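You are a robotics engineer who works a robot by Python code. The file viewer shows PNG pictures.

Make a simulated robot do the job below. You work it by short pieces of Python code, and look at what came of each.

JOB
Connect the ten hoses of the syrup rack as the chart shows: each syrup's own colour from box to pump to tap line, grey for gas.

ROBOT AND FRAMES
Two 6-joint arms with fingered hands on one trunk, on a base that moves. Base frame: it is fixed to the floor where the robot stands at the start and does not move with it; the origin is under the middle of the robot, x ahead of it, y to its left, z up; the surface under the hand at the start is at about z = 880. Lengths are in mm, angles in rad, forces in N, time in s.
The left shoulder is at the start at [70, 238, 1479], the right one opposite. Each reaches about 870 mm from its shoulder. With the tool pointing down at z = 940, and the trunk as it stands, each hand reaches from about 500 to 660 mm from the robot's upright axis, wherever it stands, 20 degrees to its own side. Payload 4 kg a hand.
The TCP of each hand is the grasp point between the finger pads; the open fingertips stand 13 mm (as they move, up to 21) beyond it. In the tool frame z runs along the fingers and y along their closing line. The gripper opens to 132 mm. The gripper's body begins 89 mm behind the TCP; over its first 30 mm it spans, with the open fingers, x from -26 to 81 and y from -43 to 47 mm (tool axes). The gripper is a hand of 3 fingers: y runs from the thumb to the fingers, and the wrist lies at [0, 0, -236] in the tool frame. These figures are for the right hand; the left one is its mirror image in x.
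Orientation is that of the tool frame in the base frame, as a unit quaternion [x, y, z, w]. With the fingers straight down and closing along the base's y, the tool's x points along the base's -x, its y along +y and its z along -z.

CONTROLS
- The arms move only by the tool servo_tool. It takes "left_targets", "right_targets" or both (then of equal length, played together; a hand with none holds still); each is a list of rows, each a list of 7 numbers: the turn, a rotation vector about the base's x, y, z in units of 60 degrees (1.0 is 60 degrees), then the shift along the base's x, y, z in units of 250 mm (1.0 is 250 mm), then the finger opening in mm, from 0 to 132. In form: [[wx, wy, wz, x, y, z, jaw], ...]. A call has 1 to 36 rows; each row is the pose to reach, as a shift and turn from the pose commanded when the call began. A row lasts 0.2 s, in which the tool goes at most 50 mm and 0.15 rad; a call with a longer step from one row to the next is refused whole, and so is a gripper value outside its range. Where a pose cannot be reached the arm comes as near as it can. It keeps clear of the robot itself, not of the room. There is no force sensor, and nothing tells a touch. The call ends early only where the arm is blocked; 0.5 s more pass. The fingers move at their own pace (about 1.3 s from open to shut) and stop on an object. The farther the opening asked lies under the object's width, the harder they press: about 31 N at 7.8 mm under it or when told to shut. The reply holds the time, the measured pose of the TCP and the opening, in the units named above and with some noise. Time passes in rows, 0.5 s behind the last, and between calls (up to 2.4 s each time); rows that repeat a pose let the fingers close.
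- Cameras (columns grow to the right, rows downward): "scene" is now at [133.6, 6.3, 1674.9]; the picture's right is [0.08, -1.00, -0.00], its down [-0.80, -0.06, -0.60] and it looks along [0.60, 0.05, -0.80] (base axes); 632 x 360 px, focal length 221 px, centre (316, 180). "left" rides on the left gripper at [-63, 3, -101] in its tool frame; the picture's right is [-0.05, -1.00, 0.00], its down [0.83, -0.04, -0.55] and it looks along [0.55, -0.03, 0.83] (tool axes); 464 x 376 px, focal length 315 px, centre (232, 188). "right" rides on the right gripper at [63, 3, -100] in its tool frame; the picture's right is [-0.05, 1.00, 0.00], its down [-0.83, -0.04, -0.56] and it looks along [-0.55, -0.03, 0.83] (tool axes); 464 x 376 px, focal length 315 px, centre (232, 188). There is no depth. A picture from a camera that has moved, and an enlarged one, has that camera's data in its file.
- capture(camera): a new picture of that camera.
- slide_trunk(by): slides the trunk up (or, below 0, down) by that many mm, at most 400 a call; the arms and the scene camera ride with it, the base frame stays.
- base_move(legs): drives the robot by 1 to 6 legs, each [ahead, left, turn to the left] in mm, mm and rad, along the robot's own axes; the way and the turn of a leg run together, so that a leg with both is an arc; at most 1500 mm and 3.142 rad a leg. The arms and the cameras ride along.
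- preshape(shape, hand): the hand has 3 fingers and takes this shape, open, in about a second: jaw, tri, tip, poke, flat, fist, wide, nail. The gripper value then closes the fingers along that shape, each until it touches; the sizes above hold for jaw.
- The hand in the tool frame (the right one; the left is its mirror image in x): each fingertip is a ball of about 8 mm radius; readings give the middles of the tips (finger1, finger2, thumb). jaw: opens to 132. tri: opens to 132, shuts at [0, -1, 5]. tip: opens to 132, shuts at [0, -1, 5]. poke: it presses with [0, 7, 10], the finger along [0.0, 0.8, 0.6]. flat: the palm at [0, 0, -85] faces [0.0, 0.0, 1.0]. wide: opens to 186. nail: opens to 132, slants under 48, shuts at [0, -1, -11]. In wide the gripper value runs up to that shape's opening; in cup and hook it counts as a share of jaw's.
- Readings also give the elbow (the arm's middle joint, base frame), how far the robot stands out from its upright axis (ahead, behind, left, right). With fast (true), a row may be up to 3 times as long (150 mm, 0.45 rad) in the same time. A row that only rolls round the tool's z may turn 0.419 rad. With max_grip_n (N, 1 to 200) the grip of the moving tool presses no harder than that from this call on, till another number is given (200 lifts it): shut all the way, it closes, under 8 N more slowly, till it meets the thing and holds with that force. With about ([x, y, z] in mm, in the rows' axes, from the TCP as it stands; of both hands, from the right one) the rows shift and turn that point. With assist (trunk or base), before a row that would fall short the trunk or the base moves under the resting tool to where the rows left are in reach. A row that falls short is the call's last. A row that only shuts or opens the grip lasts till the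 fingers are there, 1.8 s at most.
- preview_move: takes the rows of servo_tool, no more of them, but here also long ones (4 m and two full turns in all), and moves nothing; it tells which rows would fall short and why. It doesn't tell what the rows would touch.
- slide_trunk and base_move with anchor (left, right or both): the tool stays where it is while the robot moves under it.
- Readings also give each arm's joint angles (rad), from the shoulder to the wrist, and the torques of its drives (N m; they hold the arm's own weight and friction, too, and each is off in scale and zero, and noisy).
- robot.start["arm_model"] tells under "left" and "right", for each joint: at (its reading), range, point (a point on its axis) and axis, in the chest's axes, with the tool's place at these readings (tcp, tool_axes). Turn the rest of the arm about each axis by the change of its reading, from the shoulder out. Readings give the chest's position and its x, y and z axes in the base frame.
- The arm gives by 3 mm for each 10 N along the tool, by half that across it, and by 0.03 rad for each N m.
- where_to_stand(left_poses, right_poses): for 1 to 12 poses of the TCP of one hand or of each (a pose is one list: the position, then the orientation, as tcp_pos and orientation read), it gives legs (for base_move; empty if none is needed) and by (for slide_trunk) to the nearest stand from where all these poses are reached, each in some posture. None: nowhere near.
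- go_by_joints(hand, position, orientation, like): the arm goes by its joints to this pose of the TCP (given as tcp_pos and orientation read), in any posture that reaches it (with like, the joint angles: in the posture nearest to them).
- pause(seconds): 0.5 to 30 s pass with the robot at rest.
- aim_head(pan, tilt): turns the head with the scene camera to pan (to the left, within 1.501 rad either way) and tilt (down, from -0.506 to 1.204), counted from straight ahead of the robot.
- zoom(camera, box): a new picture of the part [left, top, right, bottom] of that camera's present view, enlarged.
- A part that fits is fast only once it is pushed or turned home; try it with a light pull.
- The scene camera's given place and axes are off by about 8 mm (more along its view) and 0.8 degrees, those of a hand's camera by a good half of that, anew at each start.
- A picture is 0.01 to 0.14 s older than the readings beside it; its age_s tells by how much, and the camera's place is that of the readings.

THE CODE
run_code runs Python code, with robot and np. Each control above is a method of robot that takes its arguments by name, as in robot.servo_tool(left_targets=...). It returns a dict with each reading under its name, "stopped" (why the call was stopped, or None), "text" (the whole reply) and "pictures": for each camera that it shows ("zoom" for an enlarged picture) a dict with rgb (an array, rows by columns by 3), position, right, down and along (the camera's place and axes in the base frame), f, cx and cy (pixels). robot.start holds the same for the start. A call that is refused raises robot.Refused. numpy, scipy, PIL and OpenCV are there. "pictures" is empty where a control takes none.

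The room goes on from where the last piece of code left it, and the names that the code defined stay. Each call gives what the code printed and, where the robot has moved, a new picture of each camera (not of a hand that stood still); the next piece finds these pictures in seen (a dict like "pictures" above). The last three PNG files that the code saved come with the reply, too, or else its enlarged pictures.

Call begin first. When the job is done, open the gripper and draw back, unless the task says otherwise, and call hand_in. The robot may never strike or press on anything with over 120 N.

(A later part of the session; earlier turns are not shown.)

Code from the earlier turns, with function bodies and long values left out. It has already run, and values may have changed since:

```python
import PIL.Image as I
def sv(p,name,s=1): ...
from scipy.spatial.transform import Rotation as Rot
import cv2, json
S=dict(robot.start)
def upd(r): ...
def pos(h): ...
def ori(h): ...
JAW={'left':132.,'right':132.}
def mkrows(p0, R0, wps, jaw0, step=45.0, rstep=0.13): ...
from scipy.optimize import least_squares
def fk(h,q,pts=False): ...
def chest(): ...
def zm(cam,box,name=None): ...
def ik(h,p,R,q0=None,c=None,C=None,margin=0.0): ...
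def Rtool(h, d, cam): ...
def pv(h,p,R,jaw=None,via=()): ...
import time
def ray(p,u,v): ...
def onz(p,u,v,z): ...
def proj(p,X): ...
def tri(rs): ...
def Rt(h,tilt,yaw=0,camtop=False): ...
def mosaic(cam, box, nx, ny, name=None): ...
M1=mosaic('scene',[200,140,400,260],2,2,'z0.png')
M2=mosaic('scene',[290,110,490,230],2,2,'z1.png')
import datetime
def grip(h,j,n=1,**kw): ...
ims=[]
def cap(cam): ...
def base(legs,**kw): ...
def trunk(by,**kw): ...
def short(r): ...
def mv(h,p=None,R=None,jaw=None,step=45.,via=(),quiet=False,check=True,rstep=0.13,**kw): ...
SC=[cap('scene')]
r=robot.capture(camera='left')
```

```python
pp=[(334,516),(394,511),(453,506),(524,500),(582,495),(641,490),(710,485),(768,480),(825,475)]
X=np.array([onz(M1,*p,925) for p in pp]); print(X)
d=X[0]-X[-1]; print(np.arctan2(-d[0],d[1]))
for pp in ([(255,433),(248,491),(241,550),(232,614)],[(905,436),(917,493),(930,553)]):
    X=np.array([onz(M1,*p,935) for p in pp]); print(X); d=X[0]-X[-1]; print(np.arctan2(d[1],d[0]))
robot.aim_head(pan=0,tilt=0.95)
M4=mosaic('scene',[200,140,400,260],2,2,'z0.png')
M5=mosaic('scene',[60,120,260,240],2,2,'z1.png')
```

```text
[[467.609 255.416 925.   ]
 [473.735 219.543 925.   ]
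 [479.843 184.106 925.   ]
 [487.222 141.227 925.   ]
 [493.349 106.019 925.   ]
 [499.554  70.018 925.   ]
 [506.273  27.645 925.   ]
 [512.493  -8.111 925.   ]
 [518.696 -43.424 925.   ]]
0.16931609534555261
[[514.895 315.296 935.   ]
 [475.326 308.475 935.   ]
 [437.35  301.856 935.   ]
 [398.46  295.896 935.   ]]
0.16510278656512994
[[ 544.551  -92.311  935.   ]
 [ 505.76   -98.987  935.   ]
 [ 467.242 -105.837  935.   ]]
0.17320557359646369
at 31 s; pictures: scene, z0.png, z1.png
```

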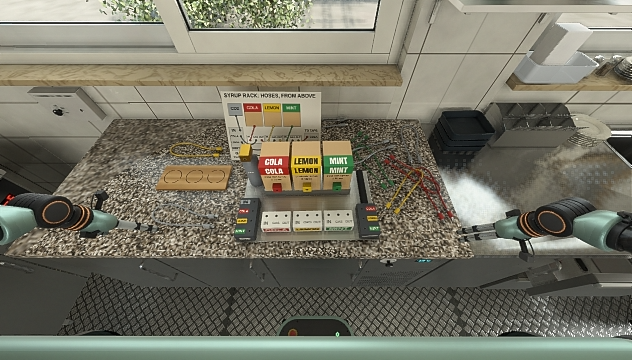

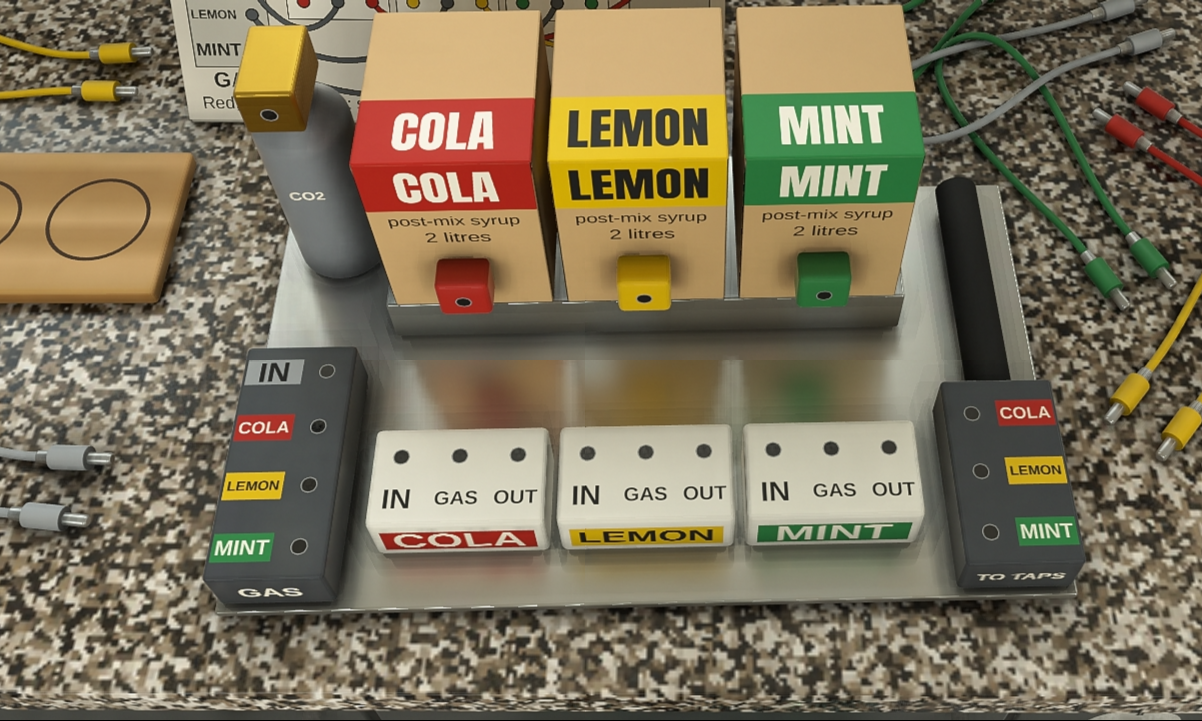

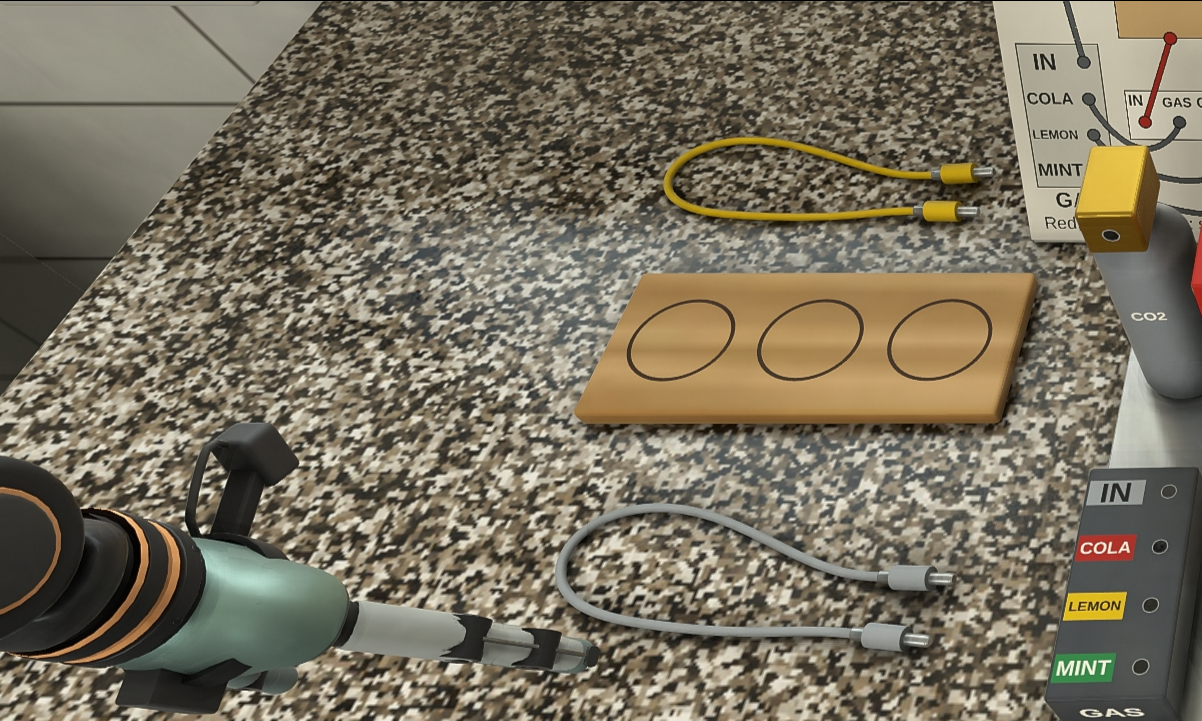

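```python
TH=0.165; RW=Rot.from_euler('z',TH); MW=RW.as_matrix()
def pos(h): return MW.T@np.array(S[h+'_tcp_pos'],float)
def ori(h): return RW.inv()*Rot.from_quat(S[h+'_orientation'])
def chest(): return MW.T@np.array(S['chest position']),MW.T@np.array(S['chest axes']).T
def bpose():
    x,y,t=S['robot x, y, heading']; return np.r_[(MW.T@[x,y,0])[:2],t-TH]
CAL={c:np.zeros(6) for c in ['left','right','scene']}
def camW(p,cam):
    A=MW.T@np.c_[p['right'],p['down'],p['along']]
    U,_,Vt=np.linalg.svd(A); A=U@Vt
    P=dict(rgb=np.ascontiguousarray(p['rgb']),f=p['f'],cx=p['cx'],cy=p['cy'],cam=cam,A0=A,o0=MW.T@np.array(p['position']))
    return recal(P)
def recal(P,c=None):
    c=CAL[P['cam']] if c is None else c
    A=P['A0']@Rot.from_rotvec(c[3:6]).as_matrix()
    P.update(position=P['o0']+P['A0']@c[:3],right=A[:,0],down=A[:,1],along=A[:,2]); return P
def tag(P):
    if P['cam']!='scene': P['tp']=pos(P['cam']);P['tR']=ori(P['cam'])
    return P
def cap(cam,name=None,s=1):
    P=tag(camW(robot.capture(camera=cam)['pictures'][cam],cam))
    if name: sv(P,name,s)
    return P
def zm(cam,box,name=None):
    P=tag(camW(robot.zoom(camera=cam,box=[float(b) for b in box])['pictures']['zoom'],cam))
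    if name: sv(P,name)
    return P
def toB(rows): return [[float(x) for x in np.r_[MW@np.array(r[:3]),MW@np.array(r[3:6]),r[6]]] for r in rows]
def mv(h,p=None,R=None,jaw=None,step=45.,via=(),quiet=False,check=True,rstep=0.13,**kw):
    p0,R0=pos(h),ori(h)
    rows=toB(mkrows(p0,R0,list(via)+[(p,R,jaw)],JAW[h],step,rstep))
    if len(rows)>36: raise Exception('too long %d'%len(rows))
    if check:
        t=robot.preview_move(**{h+'_targets':rows})['text']
        if 'every row is in reach' not in t: raise Exception(t)
    r=upd(robot.servo_tool(**{h+'_targets':rows},**kw))
    JAW[h]=rows[-1][6]
    if not quiet or r['stopped'] or short(r): print(h,pos(h),'q',np.array(S[h+'_joint angles']),'gap',S[h+'_finger_gap'],r['stopped'] or '',*short(r))
    return r
def wait(s=0.5): return upd(robot.pause(seconds=s))
def head(p,t): return upd(robot.aim_head(pan=float(p),tilt=float(t)))
wait()
print(pos('left'),pos('right'),bpose())
sc=cap('scene')
for n,uv in dict(edgeL=(20,255),edgeR=(474,258),backR=(419,121),backL=(112,119),boardFR=(225,190),boardBR=(232,165),gp1=(211,216),gp2=(207,226)).items(): print(n,onz(sc,*uv,880))
CL=[]
def Rt(h,tilt,yaw=0,camtop=False,roll=0):
    a=np.radians(tilt); d=np.array([np.sin(a),0,-np.cos(a)]); c=np.array([-np.cos(a),0,-np.sin(a)])
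    if camtop: c=-c
    return Rot.from_euler('z',yaw,degrees=True)*Rtool(h,d,c)*Rot.from_euler('z',roll,degrees=True)
mv('left',[500,430,1010],Rt('left',15,0,True)); wait(); CL.append(cap('left'))
```

```text
[ 414.942  562.586 1040.1  ] [ 378.773 -534.372 1028.1  ] [-2.072  3.995 -0.021]
edgeL [ 388.19  1042.368  880.   ]
edgeR [ 349.579 -562.065  880.   ]
backR [1079.498 -578.434  880.   ]
backL [1125.346 1096.711  880.   ]
boardFR [650.549 376.435 880.   ]
boardBR [787.97  374.425 880.   ]
gp1 [529.102 404.71  880.   ]
gp2 [487.01  409.182 880.   ]
left [ 498.41   430.076 1007.7  ] q [ 0.044  0.667  0.     1.642  0.658 -1.408  1.634] gap 131.8
at 34 s; pictures: scene, left
```

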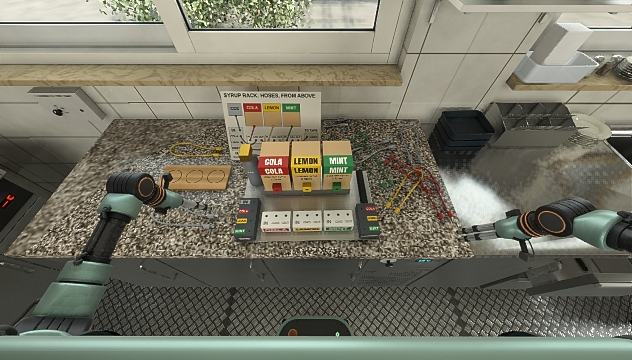

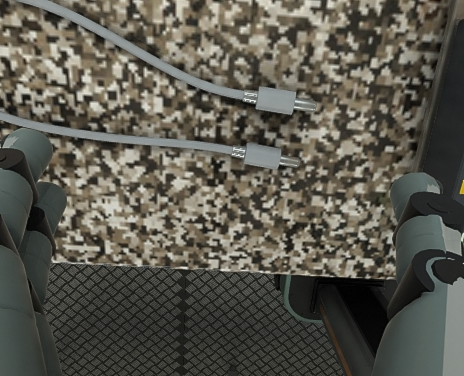

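```python
def camdir(h): return np.array([0.55 if h=='left' else -0.55,-0.03,0.83])/np.linalg.norm([.55,.03,.83])
def lookpose(h,G,R,z):
    a=R.apply(camdir(h)); G=np.array(G,float); return G+a*(z-G[2])/a[2]
G=[500,470,880]
for tilt,roll,z in [(0,0,960),(30,0,1000),(20,50,980),(15,95,960),(10,140,990),(0,180,960),(15,180,990),(10,100,1010),(20,-40,980),(30,0,960)]:
    R=Rt('left',tilt,0,True,roll=-roll)
    p=lookpose('left',G,R,z)
    q,e=ik('left',p,R,q0=[0,.5,0,1.6,.5,-1.4,1.6-np.radians(roll)])
    print(tilt,roll,p,q,round(e,1))
```

```text
0 0 [553.012 472.892 960.   ] [ 0.571  0.46   0.     0.84   0.385 -1.47   1.287] 0.0
30 0 [ 507.404  473.622 1000.   ] [-0.142  0.814  0.     1.621  0.776 -0.941  1.638] 0.0
20 50 [502.994 519.34  980.   ] [ 0.029  0.787  0.     1.382  0.836 -1.121  2.316] 0.0
15 95 [470.317 525.815 960.   ] [-0.096  0.816  0.     1.488  0.765 -1.124 -3.002] 22.9
10 140 [414.177 519.078 990.   ] [-0.238  1.008  0.     1.601  0.994 -1.175 -2.222] 0.0
0 180 [446.988 467.108 960.   ] [ 0.104  0.637  0.     1.412  0.633 -1.548 -1.647] 0.0
15 180 [375.534 464.995 990.   ] [-0.561  1.177  0.     1.881  0.921 -0.906 -1.183] 0.0
10 100 [ 456.331  557.644 1010.   ] [-0.055  0.967  0.     1.461  0.958 -1.261 -3.002] 10.9
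20 -40 [513.986 434.481 980.   ] [ 0.036  0.613  0.     1.552  0.61  -1.243  0.88 ] 0.0
30 0 [504.936 472.415 960.   ] [-0.118  0.717  0.     1.514  0.735 -0.886  1.545] 0.0
at 34 s; pictures: none, as the robot has not moved
```

```python
for tilt,roll,z in [(0,0,960),(30,0,1000),(20,50,980),(30,0,960),(20,-40,980),(15,-90,965),(10,-90,1010),(10,-135,990),(0,-180,960),(10,-180,1000),(0,-220,980),(5,-180,975)]:
    R=Rt('left',tilt,0,True,roll=-roll)
    p=lookpose('left',[520,470,880],R,z)
    try:
        mv('left',p,R); wait(0.6); CL.append(cap('left'))
    except Exception as e: print('skip',tilt,roll,str(e)[:200])
def sheet(Ps,name,n=4,s=1):
    ims=[P['rgb'] if isinstance(P,dict) else P for P in Ps]
    while len(ims)%n: ims.append(np.zeros_like(ims[0]))
    im=np.vstack([np.hstack(ims[i:i+n]) for i in range(0,len(ims),n)])
    if s!=1: im=cv2.resize(im,None,fx=s,fy=s,interpolation=cv2.INTER_AREA if s<1 else cv2.INTER_CUBIC)
    I.fromarray(im).save(name)
sheet(CL,'z0.png',4,0.7)
```

```text
left [574.077 474.146 961.4  ] q [ 0.672  0.44   0.     0.702  0.342 -1.428  1.251] gap 131.8 
left [ 525.464  471.394 1001.8  ] q [-0.07   0.77   0.     1.581  0.757 -0.983  1.604] gap 131.8 
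left [522.251 519.069 979.4  ] q [ 0.108  0.745  0.     1.318  0.805 -1.145  2.276] gap 131.8 
left [526.22  471.065 960.3  ] q [-0.038  0.674  0.     1.459  0.705 -0.922  1.511] gap 131.8 
left [534.857 435.26  979.   ] q [ 0.106  0.585  0.     1.484  0.6   -1.255  0.833] gap 131.8 
left [498.791 412.272 966.   ] q [ 0.044  0.543  0.     1.571  0.532 -1.349  0.019] gap 131.8 
left [ 503.021  382.27  1009.2  ] q [ 0.138  0.492  0.     1.646  0.492 -1.599  0.054] gap 131.8 
left [446.792 411.705 990.2  ] q [-0.075  0.663  0.     1.752  0.639 -1.466 -0.658] gap 131.8 
left [466.709 467.39  959.5  ] q [ 0.182  0.602  0.     1.34   0.593 -1.566 -1.684] gap 131.8 
left [ 405.339  464.734 1001.3  ] q [-0.3    0.997  0.     1.803  0.902 -1.225 -1.347] gap 131.8 
left [468.001 511.071 979.9  ] q [ 0.215  0.698  0.     1.274  0.684 -1.56  -2.435] gap 131.8 
left [445.583 466.548 974.9  ] q [-0.005  0.726  0.     1.552  0.726 -1.464 -1.567] gap 131.8
at 61 s; pictures: scene, left, z0.png
```

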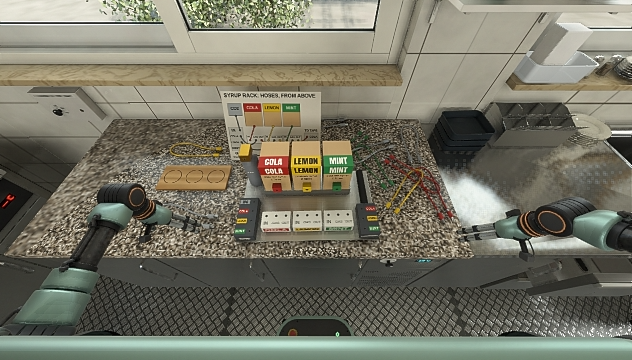

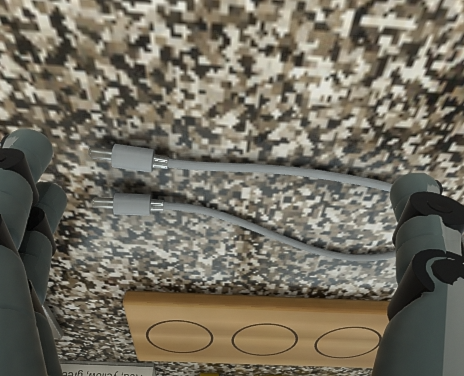

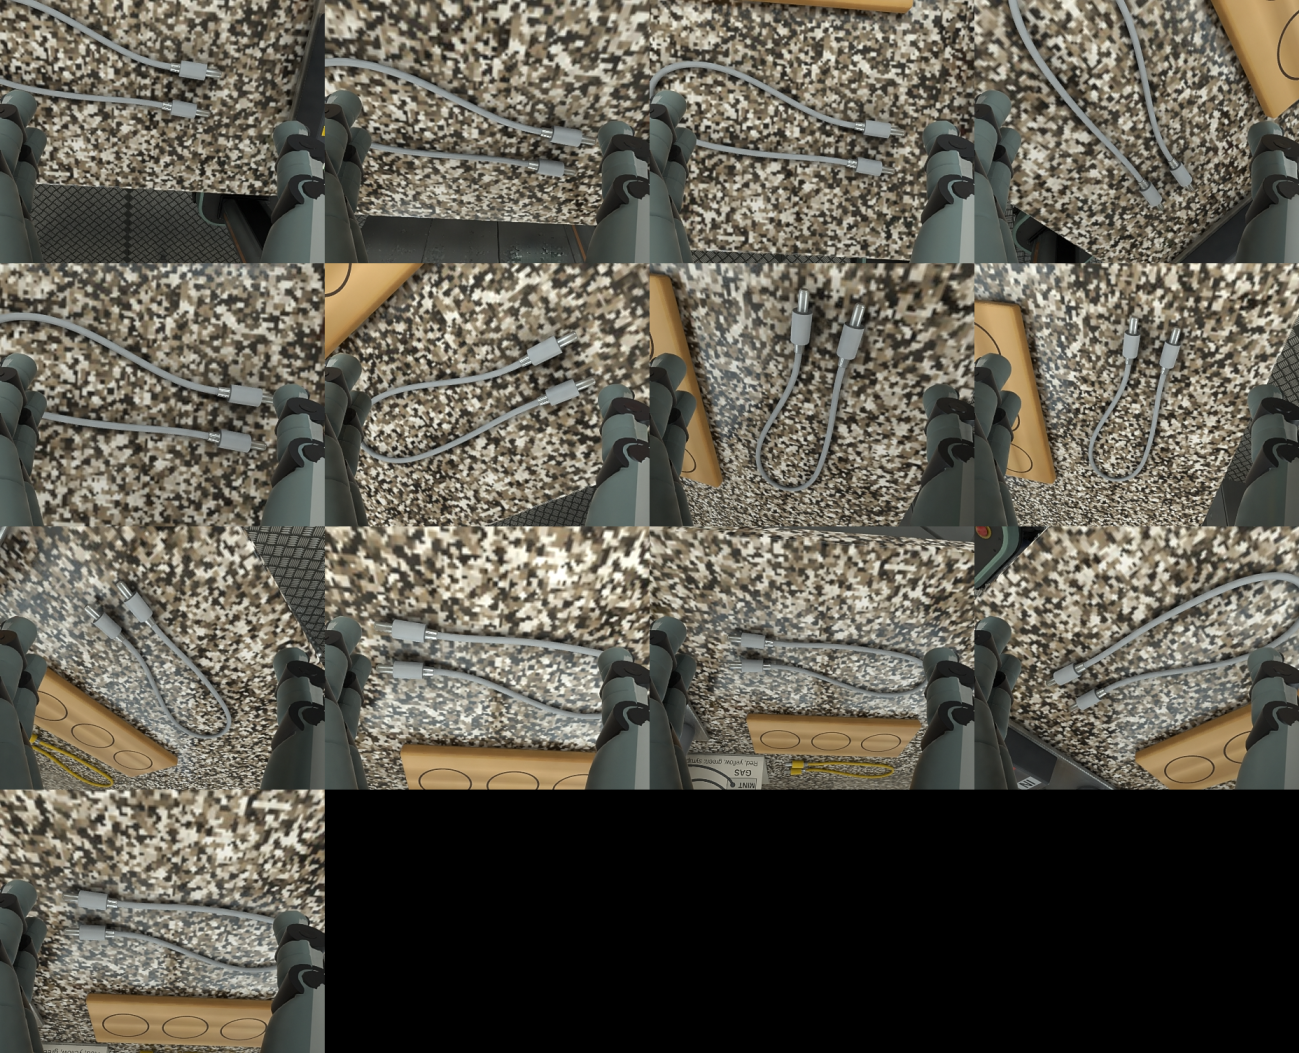

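```python
def ortho(P,box,z,res=1.0):
    # box: u0,u1,v0,v1 ; image rows: u decreasing, cols: v decreasing (view from above, robot at the bottom)
    u0,u1,v0,v1=box
    U,V=np.meshgrid(np.arange(u1,u0,-res),np.arange(v1,v0,-res),indexing='ij')
    X=np.stack([U,V,np.full_like(U,z)],-1).reshape(-1,3)
    uv=proj(P,X).reshape(U.shape+(2,)).astype(np.float32)
    dep=((X-P['position'])@P['along']).reshape(U.shape)
    im=cv2.remap(P['rgb'],uv[...,0]-.5,uv[...,1]-.5,cv2.INTER_LINEAR)
    H,W=P['rgb'].shape[:2]
    m=(dep>0)&(uv[...,0]>1)&(uv[...,0]<W-1)&(uv[...,1]>1)&(uv[...,1]<H-1)
    im[~m]=0
    return im,m,uv
def onzv(P,uv,z):
    uv=np.atleast_2d(uv)
    d=P['along']+np.outer((uv[:,0]-P['cx'])/P['f'],P['right'])+np.outer((uv[:,1]-P['cy'])/P['f'],P['down'])
    return P['position']+d*((z-P['position'][2])/d[:,2])[:,None]
def gmatch(Ps,box,z,res=1.0,hw=16,srch=20,stp=28,thr=.72):
    O=[]
    for P in Ps:
        im,m,uv=ortho(P,box,z,res)
        if P['cam']!='scene' and P['f']<320: m&=~(((uv[...,0]<110)|(uv[...,0]>370))&(uv[...,1]>115))
        g=cv2.cvtColor(im,cv2.COLOR_RGB2GRAY).astype(np.float32)
        g=cv2.GaussianBlur(g,(0,0),.8)-cv2.GaussianBlur(g,(0,0),4)
        O.append((g,m))
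    out=[]
    H,W=O[0][0].shape
    for i in range(len(Ps)):
        for j in range(i+1,len(Ps)):
            for r in range(hw+srch,H-hw-srch-1,stp):
                for c in range(hw+srch,W-hw-srch-1,stp):
                    if not(O[i][1][r-hw:r+hw+1,c-hw:c+hw+1].all() and O[j][1][r-hw:r+hw+1,c-hw:c+hw+1].all()): continue
                    T=O[i][0][r-hw:r+hw+1,c-hw:c+hw+1]
                    if T.std()<8: continue
                    s=cv2.matchTemplate(O[j][0][r-hw-srch:r+hw+srch+1,c-hw-srch:c+hw+srch+1],T,cv2.TM_CCOEFF_NORMED)
                    _,mx,_,(x,y)=cv2.minMaxLoc(s)
                    if mx<thr or x in(0,2*srch) or y in (0,2*srch): continue
                    dx=.5*(s[y,x-1]-s[y,x+1])/(s[y,x-1]-2*mx+s[y,x+1]); dy=.5*(s[y-1,x]-s[y+1,x])/(s[y-1,x]-2*mx+s[y+1,x])
                    A=[box[1]-r*res,box[3]-c*res,z]; B=[box[1]-(r+y-srch+dy)*res,box[3]-(c+x-srch+dx)*res,z]
                    out.append(np.r_[i,j,proj(Ps[i],A),proj(Ps[j],B)])
    return np.array(out)
def calib(Ps,m,cam,z0,fixz=False,sp=.3,sr=.001):
    n=len(Ps); ii=m[:,0].astype(int); jj=m[:,1].astype(int)
    def res(x,full=False):
        z=z0 if fixz else x[6]
        A=np.zeros((len(m),3));B=A.copy()
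        for k,P in enumerate(Ps):
            Q=recal(dict(P),(x[:6] if P['cam']==cam else CAL[P['cam']])+x[7+6*k:13+6*k])
            if (ii==k).any(): A[ii==k]=onzv(Q,m[ii==k,2:4],z)
            if (jj==k).any(): B[jj==k]=onzv(Q,m[jj==k,4:6],z)
        d=(A-B)[:,:2]
        if full: return d
        dd=d/np.sqrt(1+(d**2).sum(1,keepdims=True)/.5**2)**.5
        return np.r_[dd.ravel()/.5,(x[7:].reshape(-1,6)/[sp,sp,sp,sr,sr,sr]).ravel(),x[:3]/8,x[3:6]/.015,(x[6]-z0)/50]
    x0=np.r_[CAL[cam],z0,np.zeros(6*n)]
    s=least_squares(res,x0,x_scale=np.r_[1,1,1,.003,.003,.003,1,np.tile([1,1,1,.003,.003,.003],n)],max_nfev=25)
    d=res(s.x,True); cov=np.linalg.inv(s.jac.T@s.jac)
    print('n',len(m),'median res',np.median(np.linalg.norm(d,axis=1)),'cal',s.x[:3],s.x[3:6]*1000,'z',s.x[6],'sd',np.sqrt(np.diag(cov))[:7]*[1,1,1,1e3,1e3,1e3,1])
    print('per pose rms',(s.x[7:].reshape(-1,6)*[1,1,1,1e3,1e3,1e3]).std(0))
    return s.x
t=time.time()
m=gmatch(CL,[370,660,320,660],880); x=calib(CL,m,'left',880)
CAL['left']=x[:6]; ZT=x[6]; [recal(P) for P in CL]
m=gmatch(CL,[370,660,320,660],ZT,srch=4); x=calib(CL,m,'left',ZT)
CAL['left']=x[:6]; ZT=x[6]; [recal(P) for P in CL]
print(time.time()-t)
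```

```text
n 2224 median res 0.09698959108971562 cal [ 1.267 -4.788 -3.532] [ 5.964  1.398 -4.901] z 879.5644044617638 sd [0.239 0.322 0.953 0.385 0.972 1.522 0.625]
per pose rms [0.403 0.357 0.326 0.59  0.66  0.624]
n 2564 median res 0.08301654149813323 cal [ 1.276 -4.773 -3.532] [ 6.031  1.355 -4.728] z 879.5539441389108 sd [0.226 0.317 0.94  0.363 0.918 1.451 0.617]
per pose rms [0.422 0.362 0.323 0.629 0.641 0.656]
10.09235692024231
at 61 s; pictures: none, as the robot has not moved
```

```python
CR=[]
for tilt,roll,z in [(15,0,1000),(0,0,965),(10,-40,985),(10,40,985),(10,90,970),(15,90,1010),(15,135,990),(0,180,965),(30,180,1000),(20,220,985),(25,180,965),(15,90,985),(5,0,990)]:
    R=Rt('right',tilt,0,False,roll=-roll)
    p=lookpose('right',[510,-400,880],R,z)
    try:
        mv('right',p,R); wait(0.6); CR.append(cap('right'))
    except Exception as e: print('skip',tilt,roll,str(e)[:200])
sheet(CR,'z0.png',4,0.7)
m=gmatch(CR,[370,680,-560,-230],880); x=calib(CR,m,'right',880)
CAL['right']=x[:6]; [recal(P) for P in CR]
m=gmatch(CR,[370,680,-560,-230],x[6],srch=4); x=calib(CR,m,'right',x[6])
CAL['right']=x[:6]; [recal(P) for P in CR];
```

```text
right [ 372.077 -391.329 1002.5  ] q [-0.394  0.836  0.     2.056  0.665 -1.271 -1.218] gap 132.2 
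right [ 454.655 -397.071  963.3  ] q [ 0.145  0.435  0.     1.524  0.438 -1.67  -1.611] gap 132.1 
right [ 432.043 -348.396  986.   ] q [-0.061  0.407  0.     1.854  0.398 -1.595 -0.78 ] gap 132.1 
right [ 429.329 -447.496  983.6  ] q [-0.086  0.719  0.     1.703  0.709 -1.415 -2.197] gap 132.1 
skip 10 90 right hand would fall short: row 6, 7 (row 6: joint 6 at its end (1 is at the shoulder); short by 5.0 mm and 0.07 rad; another posture of the arm reaches the last pose; with assist the robot looks for
skip 15 90 right hand would fall short: row 7 (row 7: joint 6 at its end (1 is at the shoulder); short by 8.0 mm and 0.105 rad; another posture of the arm reaches the last pose; with assist the robot looks for a
skip 15 135 right hand would fall short: row 7, 8, 9, 10, 11, 12, 13 (row 7: joint 6 at its end (1 is at the shoulder); short by 10.0 mm and 0.14 rad; another posture of the arm reaches the last pose; with assist
skip 0 180 right hand would fall short: row 6, 7, 8, 9, 10, 11, 12, 13, 14, 15, 16, 17, 18, 19 (row 6: joint 6 at its end (1 is at the shoulder); short by 4.0 mm and 0.07 rad; another posture of the arm reaches 
skip 30 180 right hand would fall short: row 8, 9, 10, 11, 12, 13, 14, 15, 16, 17, 18, 19 (row 8: joint 6 at its end (1 is at the shoulder); short by 8.0 mm and 0.175 rad; another posture of the arm reaches the l
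right [ 523.846 -362.668  985.3  ] q [ 0.11   0.36   0.     1.632  0.365 -1.391  0.874] gap 132.1 
right [ 524.838 -402.371  965.4  ] q [ 0.044  0.466  0.     1.569  0.478 -1.173  1.55 ] gap 132.1 
skip 15 90 right hand would fall short: row 13 (row 13: joint 6 at its end (1 is at the shoulder); short by 6.0 mm and 0.105 rad; another posture of the arm reaches the last pose; with assist the robot looks for
skip 5 0 right hand would fall short: row 12, 13, 14, 15, 16, 17, 18, 19, 20, 21, 22, 23, 24, 25 (row 12: joint 6 at its end (1 is at the shoulder); short by 5.0 mm and 0.14 rad; another posture of the arm rea
n 516 median res 0.07916972894594515 cal [-4.634 -1.973 -1.354] [-2.217 -2.332  3.588] z 879.6226825513827 sd [0.431 0.773 2.208 0.678 1.767 2.431 1.544]
per pose rms [0.327 0.063 0.536 0.606 0.58  0.965]
n 539 median res 0.0855045090931918 cal [-4.423 -1.975 -1.398] [-2.147 -3.219  4.598] z 879.59030396566 sd [0.417 0.763 2.165 0.652 1.699 2.327 1.524]
per pose rms [0.336 0.066 0.564 0.606 0.585 0.964]
at 78 s; pictures: scene, right, z0.png
```

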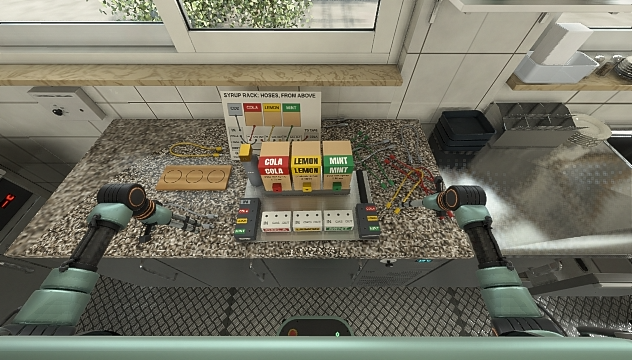

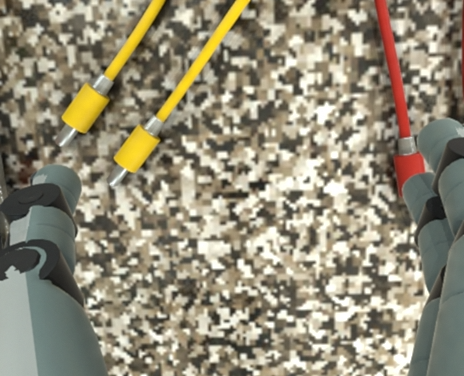

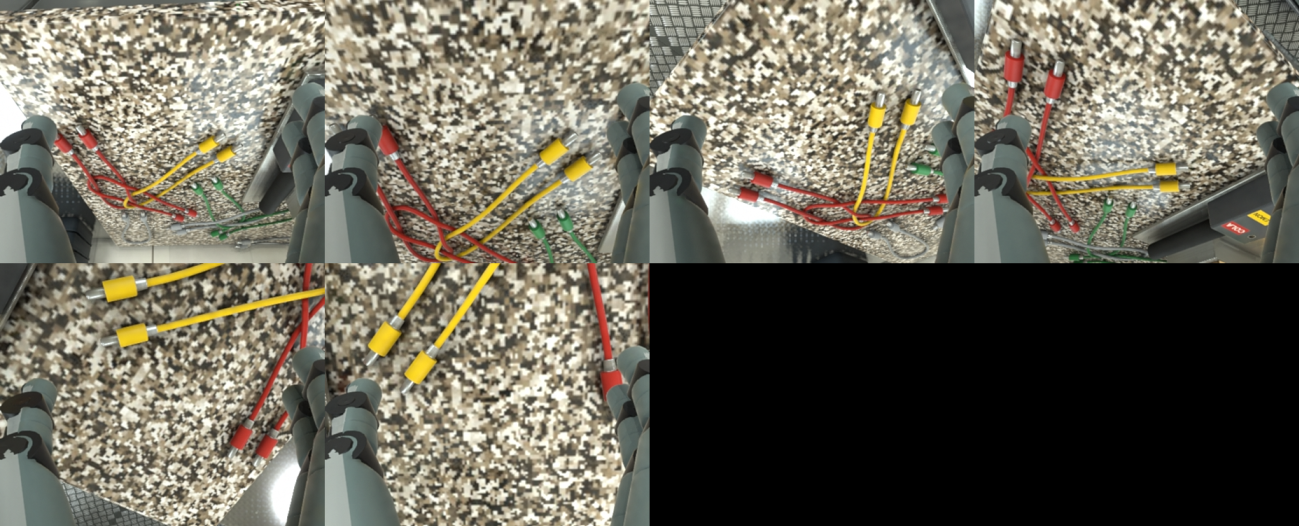

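```python
for tilt,roll,z in [(30,-180,1010),(0,-175,960),(15,-135,990),(15,-90,1010),(5,-90,960),(30,-90,975),(15,-45,965),(5,0,990)]:
    R=Rt('right',tilt,0,False,roll=-roll)
    p=lookpose('right',[510,-400,880],R,z)
    try:
        mv('right',p,R); wait(0.6); CR.append(cap('right'))
    except Exception as e: print('skip',tilt,roll,str(e)[:200])
m=gmatch(CR,[370,680,-560,-230],879.8,srch=6); x=calib(CR,m,'right',879.8,fixz=True)
CAL['right']=x[:6]; [recal(P) for P in CR];
m=gmatch(CL,[370,660,320,660],879.8,srch=4); x=calib(CL,m,'left',879.8,fixz=True)
CAL['left']=x[:6]; [recal(P) for P in CL];
ZT=879.8
# camera pose in the tool frame
CT={}
for h,Ps in (('left',CL),('right',CR)):
    o=np.mean([P['tR'].inv().apply(P['position']-P['tp']) for P in Ps],0)
    A=Rot.from_matrix([P['tR'].inv().as_matrix()@np.c_[P['right'],P['down'],P['along']] for P in Ps])
    print(h,o,np.std([P['tR'].inv().apply(P['position']-P['tp']) for P in Ps],0),(A*A.mean().inv()).as_rotvec().std(0))
    CT[h]=(o,A.mean().as_matrix()); print(CT[h][1].T)
```

```text
right [ 516.536 -403.523 1010.7  ] q [-0.047  0.569  0.     1.751  0.525 -1.148  1.658] gap 132.1 
right [ 561.844 -399.307  960.9  ] q [ 0.557  0.291  0.     0.972  0.246 -1.548  1.309] gap 132.1 
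right [ 533.232 -357.439  990.3  ] q [ 0.204  0.316  0.     1.559  0.319 -1.499  0.757] gap 132.1 
right [ 479.614 -309.887 1009.7  ] q [ 0.042  0.255  0.     1.847  0.257 -1.618  0.051] gap 132.1 
right [ 505.315 -347.316  961.6  ] q [ 0.237  0.269  0.     1.463  0.271 -1.616 -0.047] gap 132.1 
right [ 460.103 -326.609  974.5  ] q [-0.232  0.353  0.     1.913  0.288 -1.138  0.103] gap 132.1 
right [ 440.099 -349.94   963.6  ] q [-0.105  0.394  0.     1.819  0.375 -1.436 -0.705] gap 132.1 
right [ 423.929 -397.125  991.4  ] q [-0.028  0.562  0.     1.775  0.56  -1.628 -1.487] gap 132.1 
n 3439 median res 0.057896562089089026 cal [-4.465 -2.013 -0.668] [-2.548 -2.346  3.066] z 879.8 sd [ 0.209  0.103  0.829  0.356  0.83   1.211 50.   ]
per pose rms [0.473 0.335 0.556 0.837 0.504 0.807]
n 2561 median res 0.08415891595908041 cal [ 1.254 -4.661 -3.754] [ 6.007  1.452 -4.82 ] z 879.8 sd [ 0.227  0.103  0.754  0.362  0.919  1.452 50.   ]
per pose rms [0.418 0.37  0.317 0.651 0.652 0.66 ]
left [ -69.052    1.954 -100.544] [0.883 1.132 0.684] [0.001 0.002 0.002]
[[-0.056 -0.998  0.   ]
 [ 0.834 -0.047 -0.55 ]
 [ 0.549 -0.031  0.835]]
right [ 65.535  -0.841 -99.517] [0.904 1.348 0.764] [0.001 0.001 0.001]
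[[-0.056  0.998 -0.   ]
 [-0.829 -0.047 -0.557]
 [-0.556 -0.031  0.831]]
at 95 s; pictures: scene, right
```

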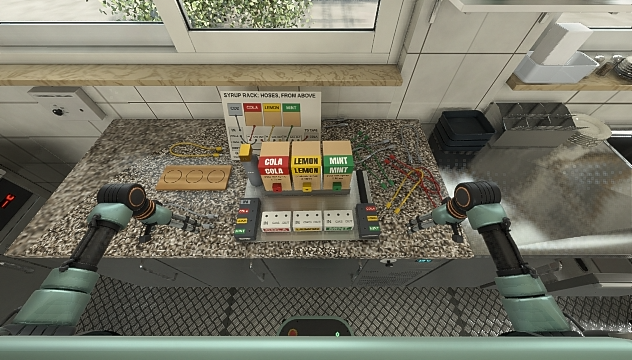

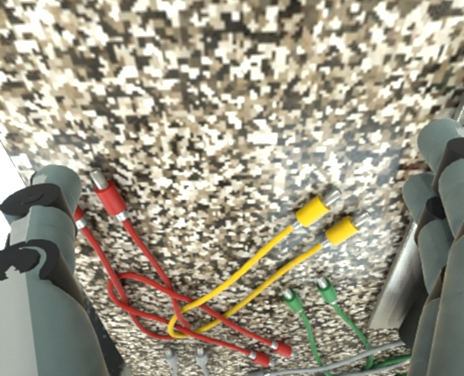

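```python
for i in range(6):
    r=wait(0.5); P=cap('right'); 
    Q=camW(r['pictures']['right'],'right') if 'right' in r['pictures'] else None
    print(pos('right'),P['position'],P['tR'].inv().apply(P['position']-P['tp']),None if Q is None else Q['position'],S['chest position'])
for P in CR: print(P['tp'],P['tR'].inv().apply(P['position']-P['tp']))
```

```text
[ 423.699 -396.681  991.2  ] [ 349.585 -397.581 1084.042] [ 65.653  -0.793 -99.007] None [1.7, 1.1, 1478.8]
[ 423.699 -396.681  991.2  ] [ 349.585 -397.581 1084.042] [ 65.653  -0.793 -99.007] None [1.7, 1.1, 1478.8]
[ 423.682 -396.78   991.2  ] [ 349.585 -397.581 1084.042] [ 65.636  -0.695 -99.006] None [1.7, 1.1, 1478.8]
[ 423.682 -396.78   991.2  ] [ 349.585 -397.581 1084.042] [ 65.636  -0.695 -99.006] None [1.7, 1.1, 1478.8]
[ 423.682 -396.78   991.2  ] [ 349.585 -397.581 1084.042] [ 65.636  -0.695 -99.006] None [1.7, 1.1, 1478.8]
[ 423.682 -396.78   991.2  ] [ 349.585 -397.581 1084.042] [ 65.636  -0.695 -99.006] None [1.7, 1.1, 1478.8]
[ 371.945 -391.51  1002.6  ] [ 65.124  -0.098 -99.094]
[ 456.283 -397.646  962.5  ] [  66.087   -0.292 -101.421]
[ 431.78  -348.758  986.3  ] [ 66.532   1.597 -99.187]
[ 429.51  -447.019  983.8  ] [ 63.718   0.453 -99.318]
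[ 524.026 -362.8    985.3  ] [ 66.818  -1.891 -99.893]
[ 524.788 -402.058  964.9  ] [ 63.851  -2.221 -99.718]
[ 516.437 -403.506 1010.9  ] [ 64.969  -1.504 -98.211]
[ 562.024 -397.614  960.4  ] [ 65.865  -1.229 -99.251]
[ 533.265 -357.242  990.1  ] [ 65.93   -3.404 -98.703]
[ 479.96  -310.248 1009.5  ] [ 65.506  -0.948 -99.074]
[ 505.677 -348.188  961.2  ] [  66.513   -1.946 -100.305]
[ 459.725 -328.878  974.5  ] [  66.09    -1.122 -100.018]
[ 439.754 -350.187  963.5  ] [  64.942    1.496 -100.039]
[ 423.682 -396.78   991.2  ] [ 65.547  -0.66  -99.004]
at 98 s; pictures: scene
```

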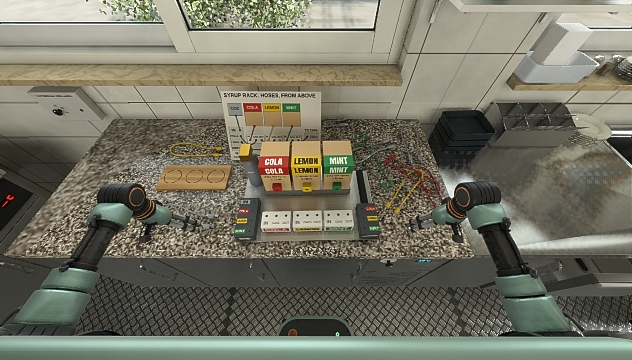

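```python
def zat(cam,X,w=78,name=None,P=None):
    P=cap(cam) if P is None else P
    u,v=proj(P,X); W,H=(632,360) if cam=='scene' else (464,376)
    hh=w*H/W
    l=np.clip(u-w/2,0,W-w); t=np.clip(v-hh/2,0,H-hh)
    return zm(cam,[l,t,l+w,t+hh],name)
def grid(P,box,z,res,name=None,stp=10):
    im,m,_=ortho(P,box,z,res); im=im.copy()
    for u in range(int(np.ceil(box[0]/stp))*stp,int(box[1]),stp):
        r=int(round((box[1]-u)/res)); cv2.line(im,(0,r),(8,r),(0,255,255),1); cv2.putText(im,str(u),(10,r+4),0,.38,(0,255,255),1)
        for v in range(int(np.ceil(box[2]/stp))*stp,int(box[3]),stp):
            cv2.circle(im,(int(round((box[3]-v)/res)),r),1,(255,0,255),-1)
    for v in range(int(np.ceil(box[2]/stp))*stp,int(box[3]),stp):
        c=int(round((box[3]-v)/res)); cv2.line(im,(c,0),(c,8),(0,255,255),1); cv2.putText(im,str(v),(c-12,20),0,.38,(0,255,255),1)
    if name: I.fromarray(im).save(name)
    return im
R=Rtool('left',[0,0.55,-0.83],[0,1,0])
q,e=ik('left',[510,400,960],R,q0=[0,.5,0,1.6,.5,-1.4,-3]);print(q,e)
R=Rt('left',30,0,True)
mv('left',lookpose('left',[510,400,888],R,950),R,via=[([480,430,985],Rt('left',15,0,True,roll=90),None)]); wait()
P=zat('left',[510,400,888],200)
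grid(P,[465,550,355,455],888,0.1,'z0.png');
```

```text
[ 0.322  0.063  0.     1.205 -0.572 -1.551 -3.002] 27.41643567001
Traceback (most recent call last):
  File "code18", line 21, in <module>
    mv('left',lookpose('left',[510,400,888],R,950),R,via=[([480,430,985],Rt('left',15,0,True,roll=90),None)]); wait()
    ~~^^^^^^^^^^^^^^^^^^^^^^^^^^^^^^^^^^^^^^^^^^^^^^^^^^^^^^^^^^^^^^^^^^^^^^^^^^^^^^^^^^^^^^^^^^^^^^^^^^^^^^^
  File "code11", line 36, in mv
    if 'every row is in reach' not in t: raise Exception(t)
                                         ^^^^^^^^^^^^^^^^^^
Exception: left hand would fall short: row 26 (row 26: joint 6 at its end (1 is at the shoulder); short by 3.0 mm and 1.623 rad; another posture of the arm reaches the last pose; with assist the robot looks for a place from which the rows are in reach)
left fingertips at the last pose, as now bent (base frame): [[441.0, 555.0, 952.0], [421.0, 552.0, 940.0], [455.0, 406.0, 947.0]]
at 98 s; pictures: scene
```

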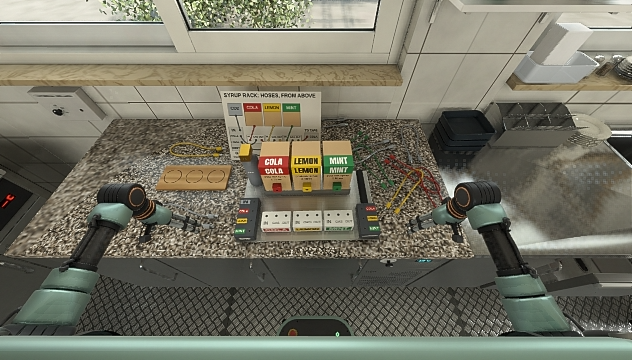

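```python
def path(p0,R0,j0,wps,step=45.,rstep=.13):
    out=[];pp,RR,jj=p0,R0,j0
    for w in wps:
        p,R,j=w[:3]
        p=pp if p is None else np.array(p,float); R=RR if R is None else R; j=jj if j is None else j
        st=w[3] if len(w)>3 else step
        dr=(R*RR.inv()).as_rotvec()
        n=int(max(1,np.ceil(np.linalg.norm(p-pp)/st-1e-6),np.ceil(np.linalg.norm(dr)/rstep)))
        for i in range(1,n+1): out.append((pp+(p-pp)*i/n,Rot.from_rotvec(dr*i/n)*RR,j))
        pp,RR,jj=p,R,j
    return out
def rel(ps,p0,R0):
    rows=[];last=np.zeros(3)
    for p,R,j in ps:
        w=(R*R0.inv()).as_rotvec(); n=np.linalg.norm(w)
        if n>1e-6:
            w2=w*(n-2*np.pi)/n
            if np.linalg.norm(w2-last)<np.linalg.norm(w-last): w=w2
        last=w
        rows.append(list(w/(np.pi/3))+list((p-p0)/250)+[float(j)])
    return toB(rows)
def chunks(ps,p0,R0):
    out=[];cur=[]
    for k,x in enumerate(ps):
        if cur and (len(cur)==36 or (x[1]*R0.inv()).magnitude()>2.6):
            out.append((cur,p0,R0)); p0,R0=cur[-1][:2]; cur=[]
        cur.append(x)
    out.append((cur,p0,R0)); return out
class Short(Exception): pass
def mv(h,p=None,R=None,jaw=None,step=45.,via=(),quiet=False,check=True,rstep=0.13,**kw):
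    p0,R0=pos(h),ori(h)
    ps=path(p0,R0,JAW[h],list(via)+[(p,R,jaw)],step,rstep)
    for cur,pa,Ra in chunks(ps,p0,R0):
        rows=rel(cur,pa,Ra)
        if check:
            t=robot.preview_move(**{h+'_targets':rows})['text']
            if 'every row is in reach' not in t: raise Short(t.split('\n')[0])
        r=upd(robot.servo_tool(**{h+'_targets':rows},**kw))
        JAW[h]=rows[-1][6]
        if r['stopped'] or short(r):
            print(h,pos(h),'q',np.array(S[h+'_joint angles']),r['stopped'] or '',*short(r)); raise Short('stopped')
    if not quiet: print(h,pos(h),'q',np.array(S[h+'_joint angles']),'gap',S[h+'_finger_gap'])
    return r
R=Rt('left',30,0,True)
mv('left',lookpose('left',[510,400,888],R,950),R,via=[([480,430,985],Rt('left',15,0,True,roll=90),None)]); wait()
P=zat('left',[510,400,888],200)
grid(P,[465,550,355,455],888,0.1,'z0.png');
```

```text
left [514.509 400.733 951.4  ] q [-0.096  0.531  0.     1.613  0.504 -0.99   1.621] gap 131.8
at 105 s; pictures: scene, left, z0.png
```

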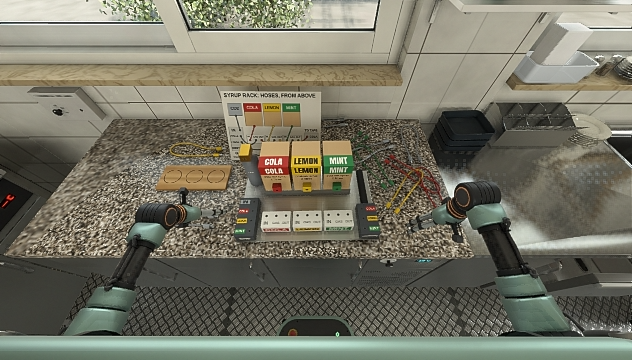

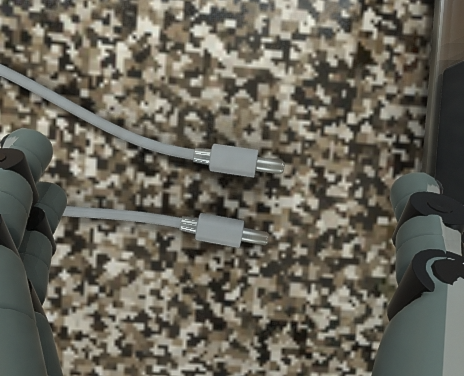

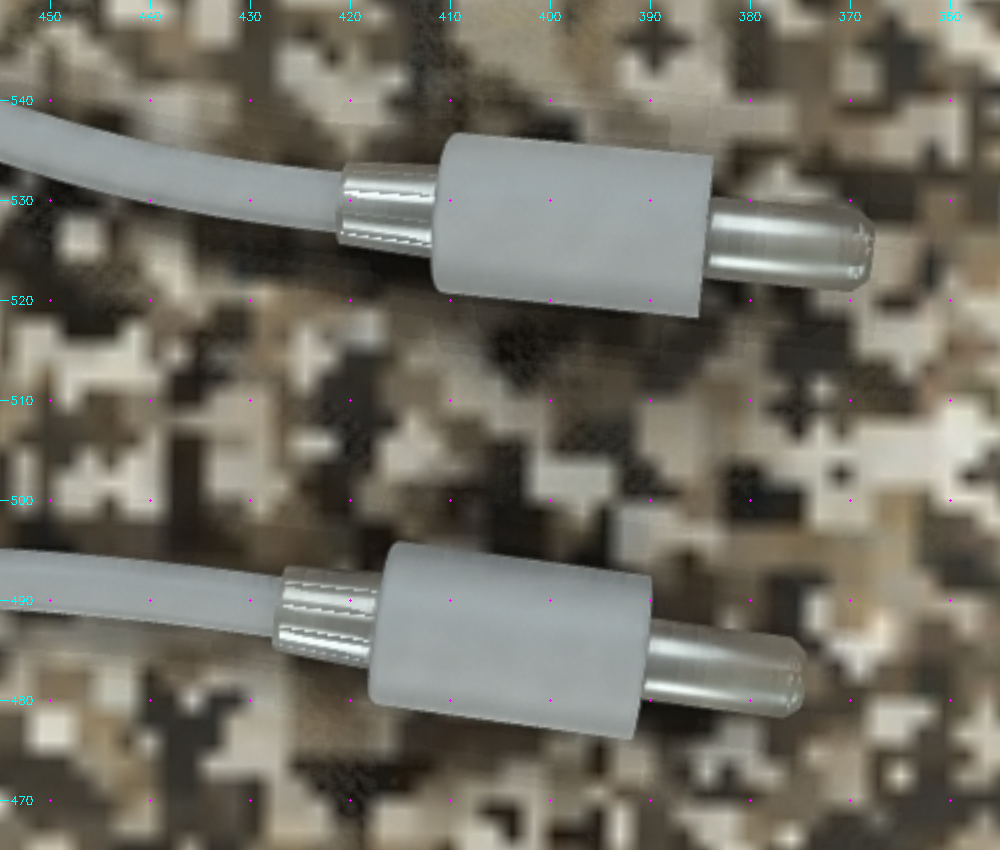

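```python
sL=camW(M5,'scene'); sR=camW(M2,'scene'); s4=camW(M4,'scene')
def smatch(Ps,Hs,box,srch):
    out=[]
    for H in Hs:
        m=gmatch([Ps,H],box,ZT,srch=srch,hw=20,stp=20,thr=.6)
        for r in m: out.append(np.r_[r[2:4],onzv(H,r[4:6],ZT)[0]])
    return np.array(out)
sets=[(sL,smatch(sL,[CL[2],CL[0],CL[3],CL[7],CL[12]],[340,760,290,760],30)),(sR,smatch(sR,[CR[0],CR[6],CR[4],CR[9],CR[13]],[340,860,-600,-200],30)),(s4,smatch(s4,[CR[6],CR[2],CL[0],CL[7]],[340,760,-400,480],30))]
print([len(s[1]) for s in sets])
def f(c): return np.r_[np.concatenate([(proj(recal(dict(P),c),m[:,2:])-m[:,:2]).ravel() for P,m in sets if len(m)]),c[:3]/8*3,c[3:]/.014*3]
s=least_squares(f,np.zeros(6),loss='cauchy',f_scale=10,x_scale=[1,1,1,.001,.001,.001]); s=least_squares(f,s.x,loss='cauchy',f_scale=2,x_scale=[1,1,1,.001,.001,.001])
print(s.x,np.median(np.abs(s.fun)))
CAL['scene']=s.x
for P,m in sets: 
    recal(P); e=proj(P,m[:,2:])-m[:,:2]; print(np.median(e,0),np.median(np.abs(e),0))
grid(sR,[400,1150,-620,0],884,0.7,'z0.png',50);
grid(sL,[400,1000,250,800],884,0.7,'z1.png',50);
```

```text
[449, 491, 89]
[14.163 -8.089 -4.232 -0.004 -0.009  0.001] 0.7084672915357544
[0.044 0.088] [0.841 0.702]
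[0.014 0.202] [0.838 0.49 ]
[ 0.212 -1.223] [0.35  1.227]
at 105 s; pictures: z0.png, z1.png
```

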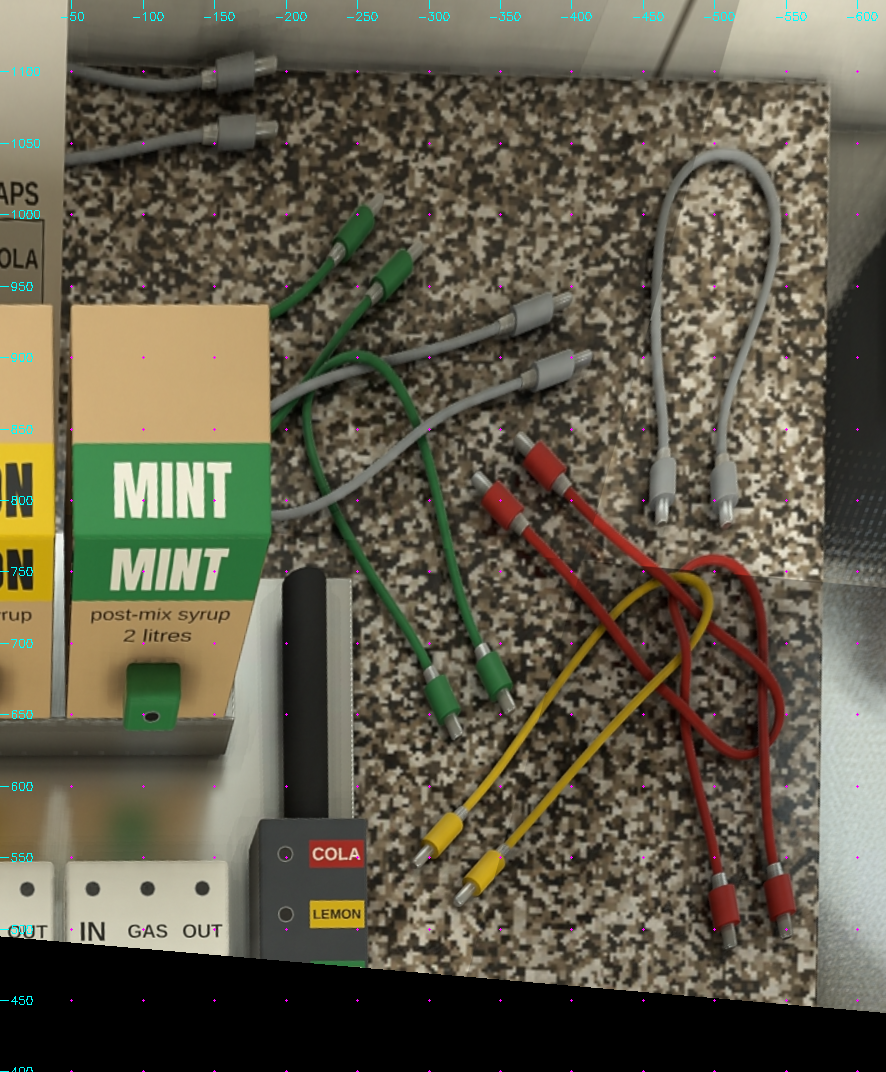

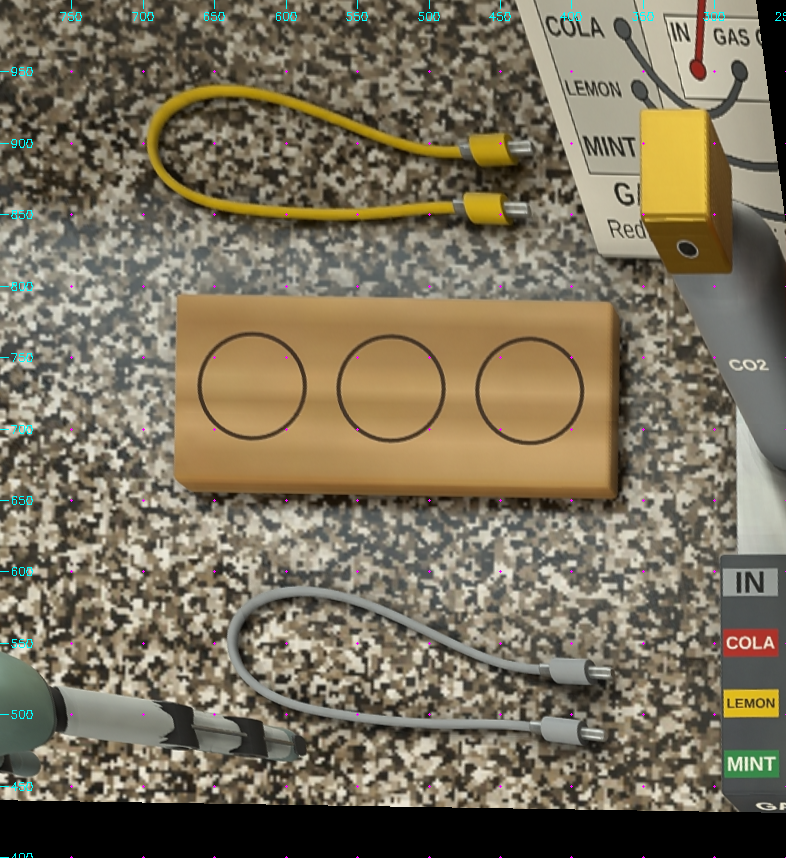

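```python
SV=[]
R=Rt('left',30,0,True)
mv('left',[480,250,1010],R,via=[([490,400,1010],None,None)]); wait(); SV.append(cap('left'))
mv('left',[480,150,1010],R); wait(); SV.append(cap('left'))
sheet(SV,'z0.png',2,1.5)
for P in SV: print(P['position'],P['along'])
```

```text
left [ 479.926  249.054 1008.9  ] q [-0.176  0.094  0.     2.016  0.063 -1.318  1.63 ] gap 131.8
Traceback (most recent call last):
  File "code21", line 5, in <module>
    mv('left',[480,150,1010],R); wait(); SV.append(cap('left'))
    ~~^^^^^^^^^^^^^^^^^^^^^^^^^
  File "code19", line 38, in mv
    if 'every row is in reach' not in t: raise Short(t.split('\n')[0])
                                         ^^^^^^^^^^^^^^^^^^^^^^^^^^^^^
Short: left hand would fall short: row 2, 3 (row 2: the arm would meet the robot's body; short by 11.0 mm and 0.0 rad; no clear posture reaches the last pose from here; it does with the base -71.0 mm ahead and -71.0 to the left; it does with the tool turned by [-0.227, -0.035, -0.14] rad about the base axes; with assist the robot looks for a place from which the rows are in reach)
at 107 s; pictures: scene, left
```

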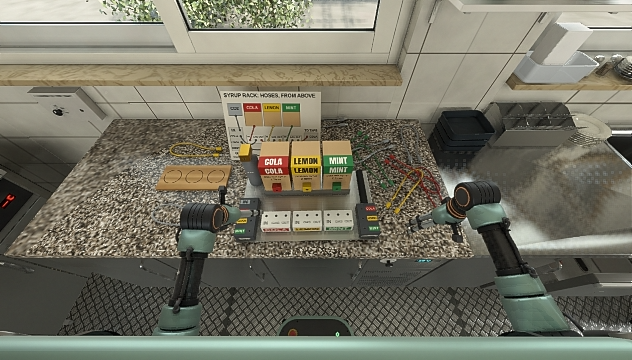

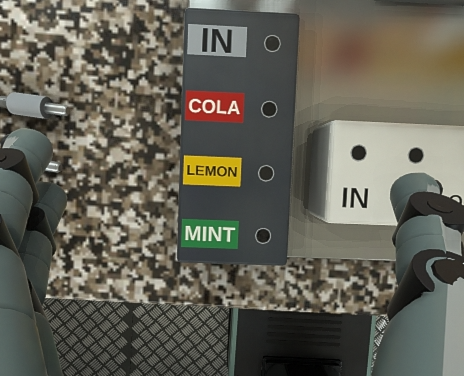

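```python
P=SV[0]
X,e=tri([ray(P,269,109),ray(s4,318,426)]);print(X,e)
X2,e=tri([ray(P,358,153),ray(s4,401,457)]);print(X2,e)
a=zat('left',X,60,P=P); b=zat('left',X2,60,P=P)
g1=grid(a,[X[0]-12,X[0]+12,X[1]-12,X[1]+12],X[2],.05,None,5)
g2=grid(b,[X2[0]-12,X2[0]+12,X2[1]-12,X2[1]+12],X2[2],.05,None,5)
sheet([g1[:478,:478],g2[:478,:478]],'z0.png',2)
```

```text
[527.66  225.253 927.718] [0.57, 0.57]
[502.429 168.599 933.301] [0.5, 0.5]
at 107 s; pictures: z0.png
```

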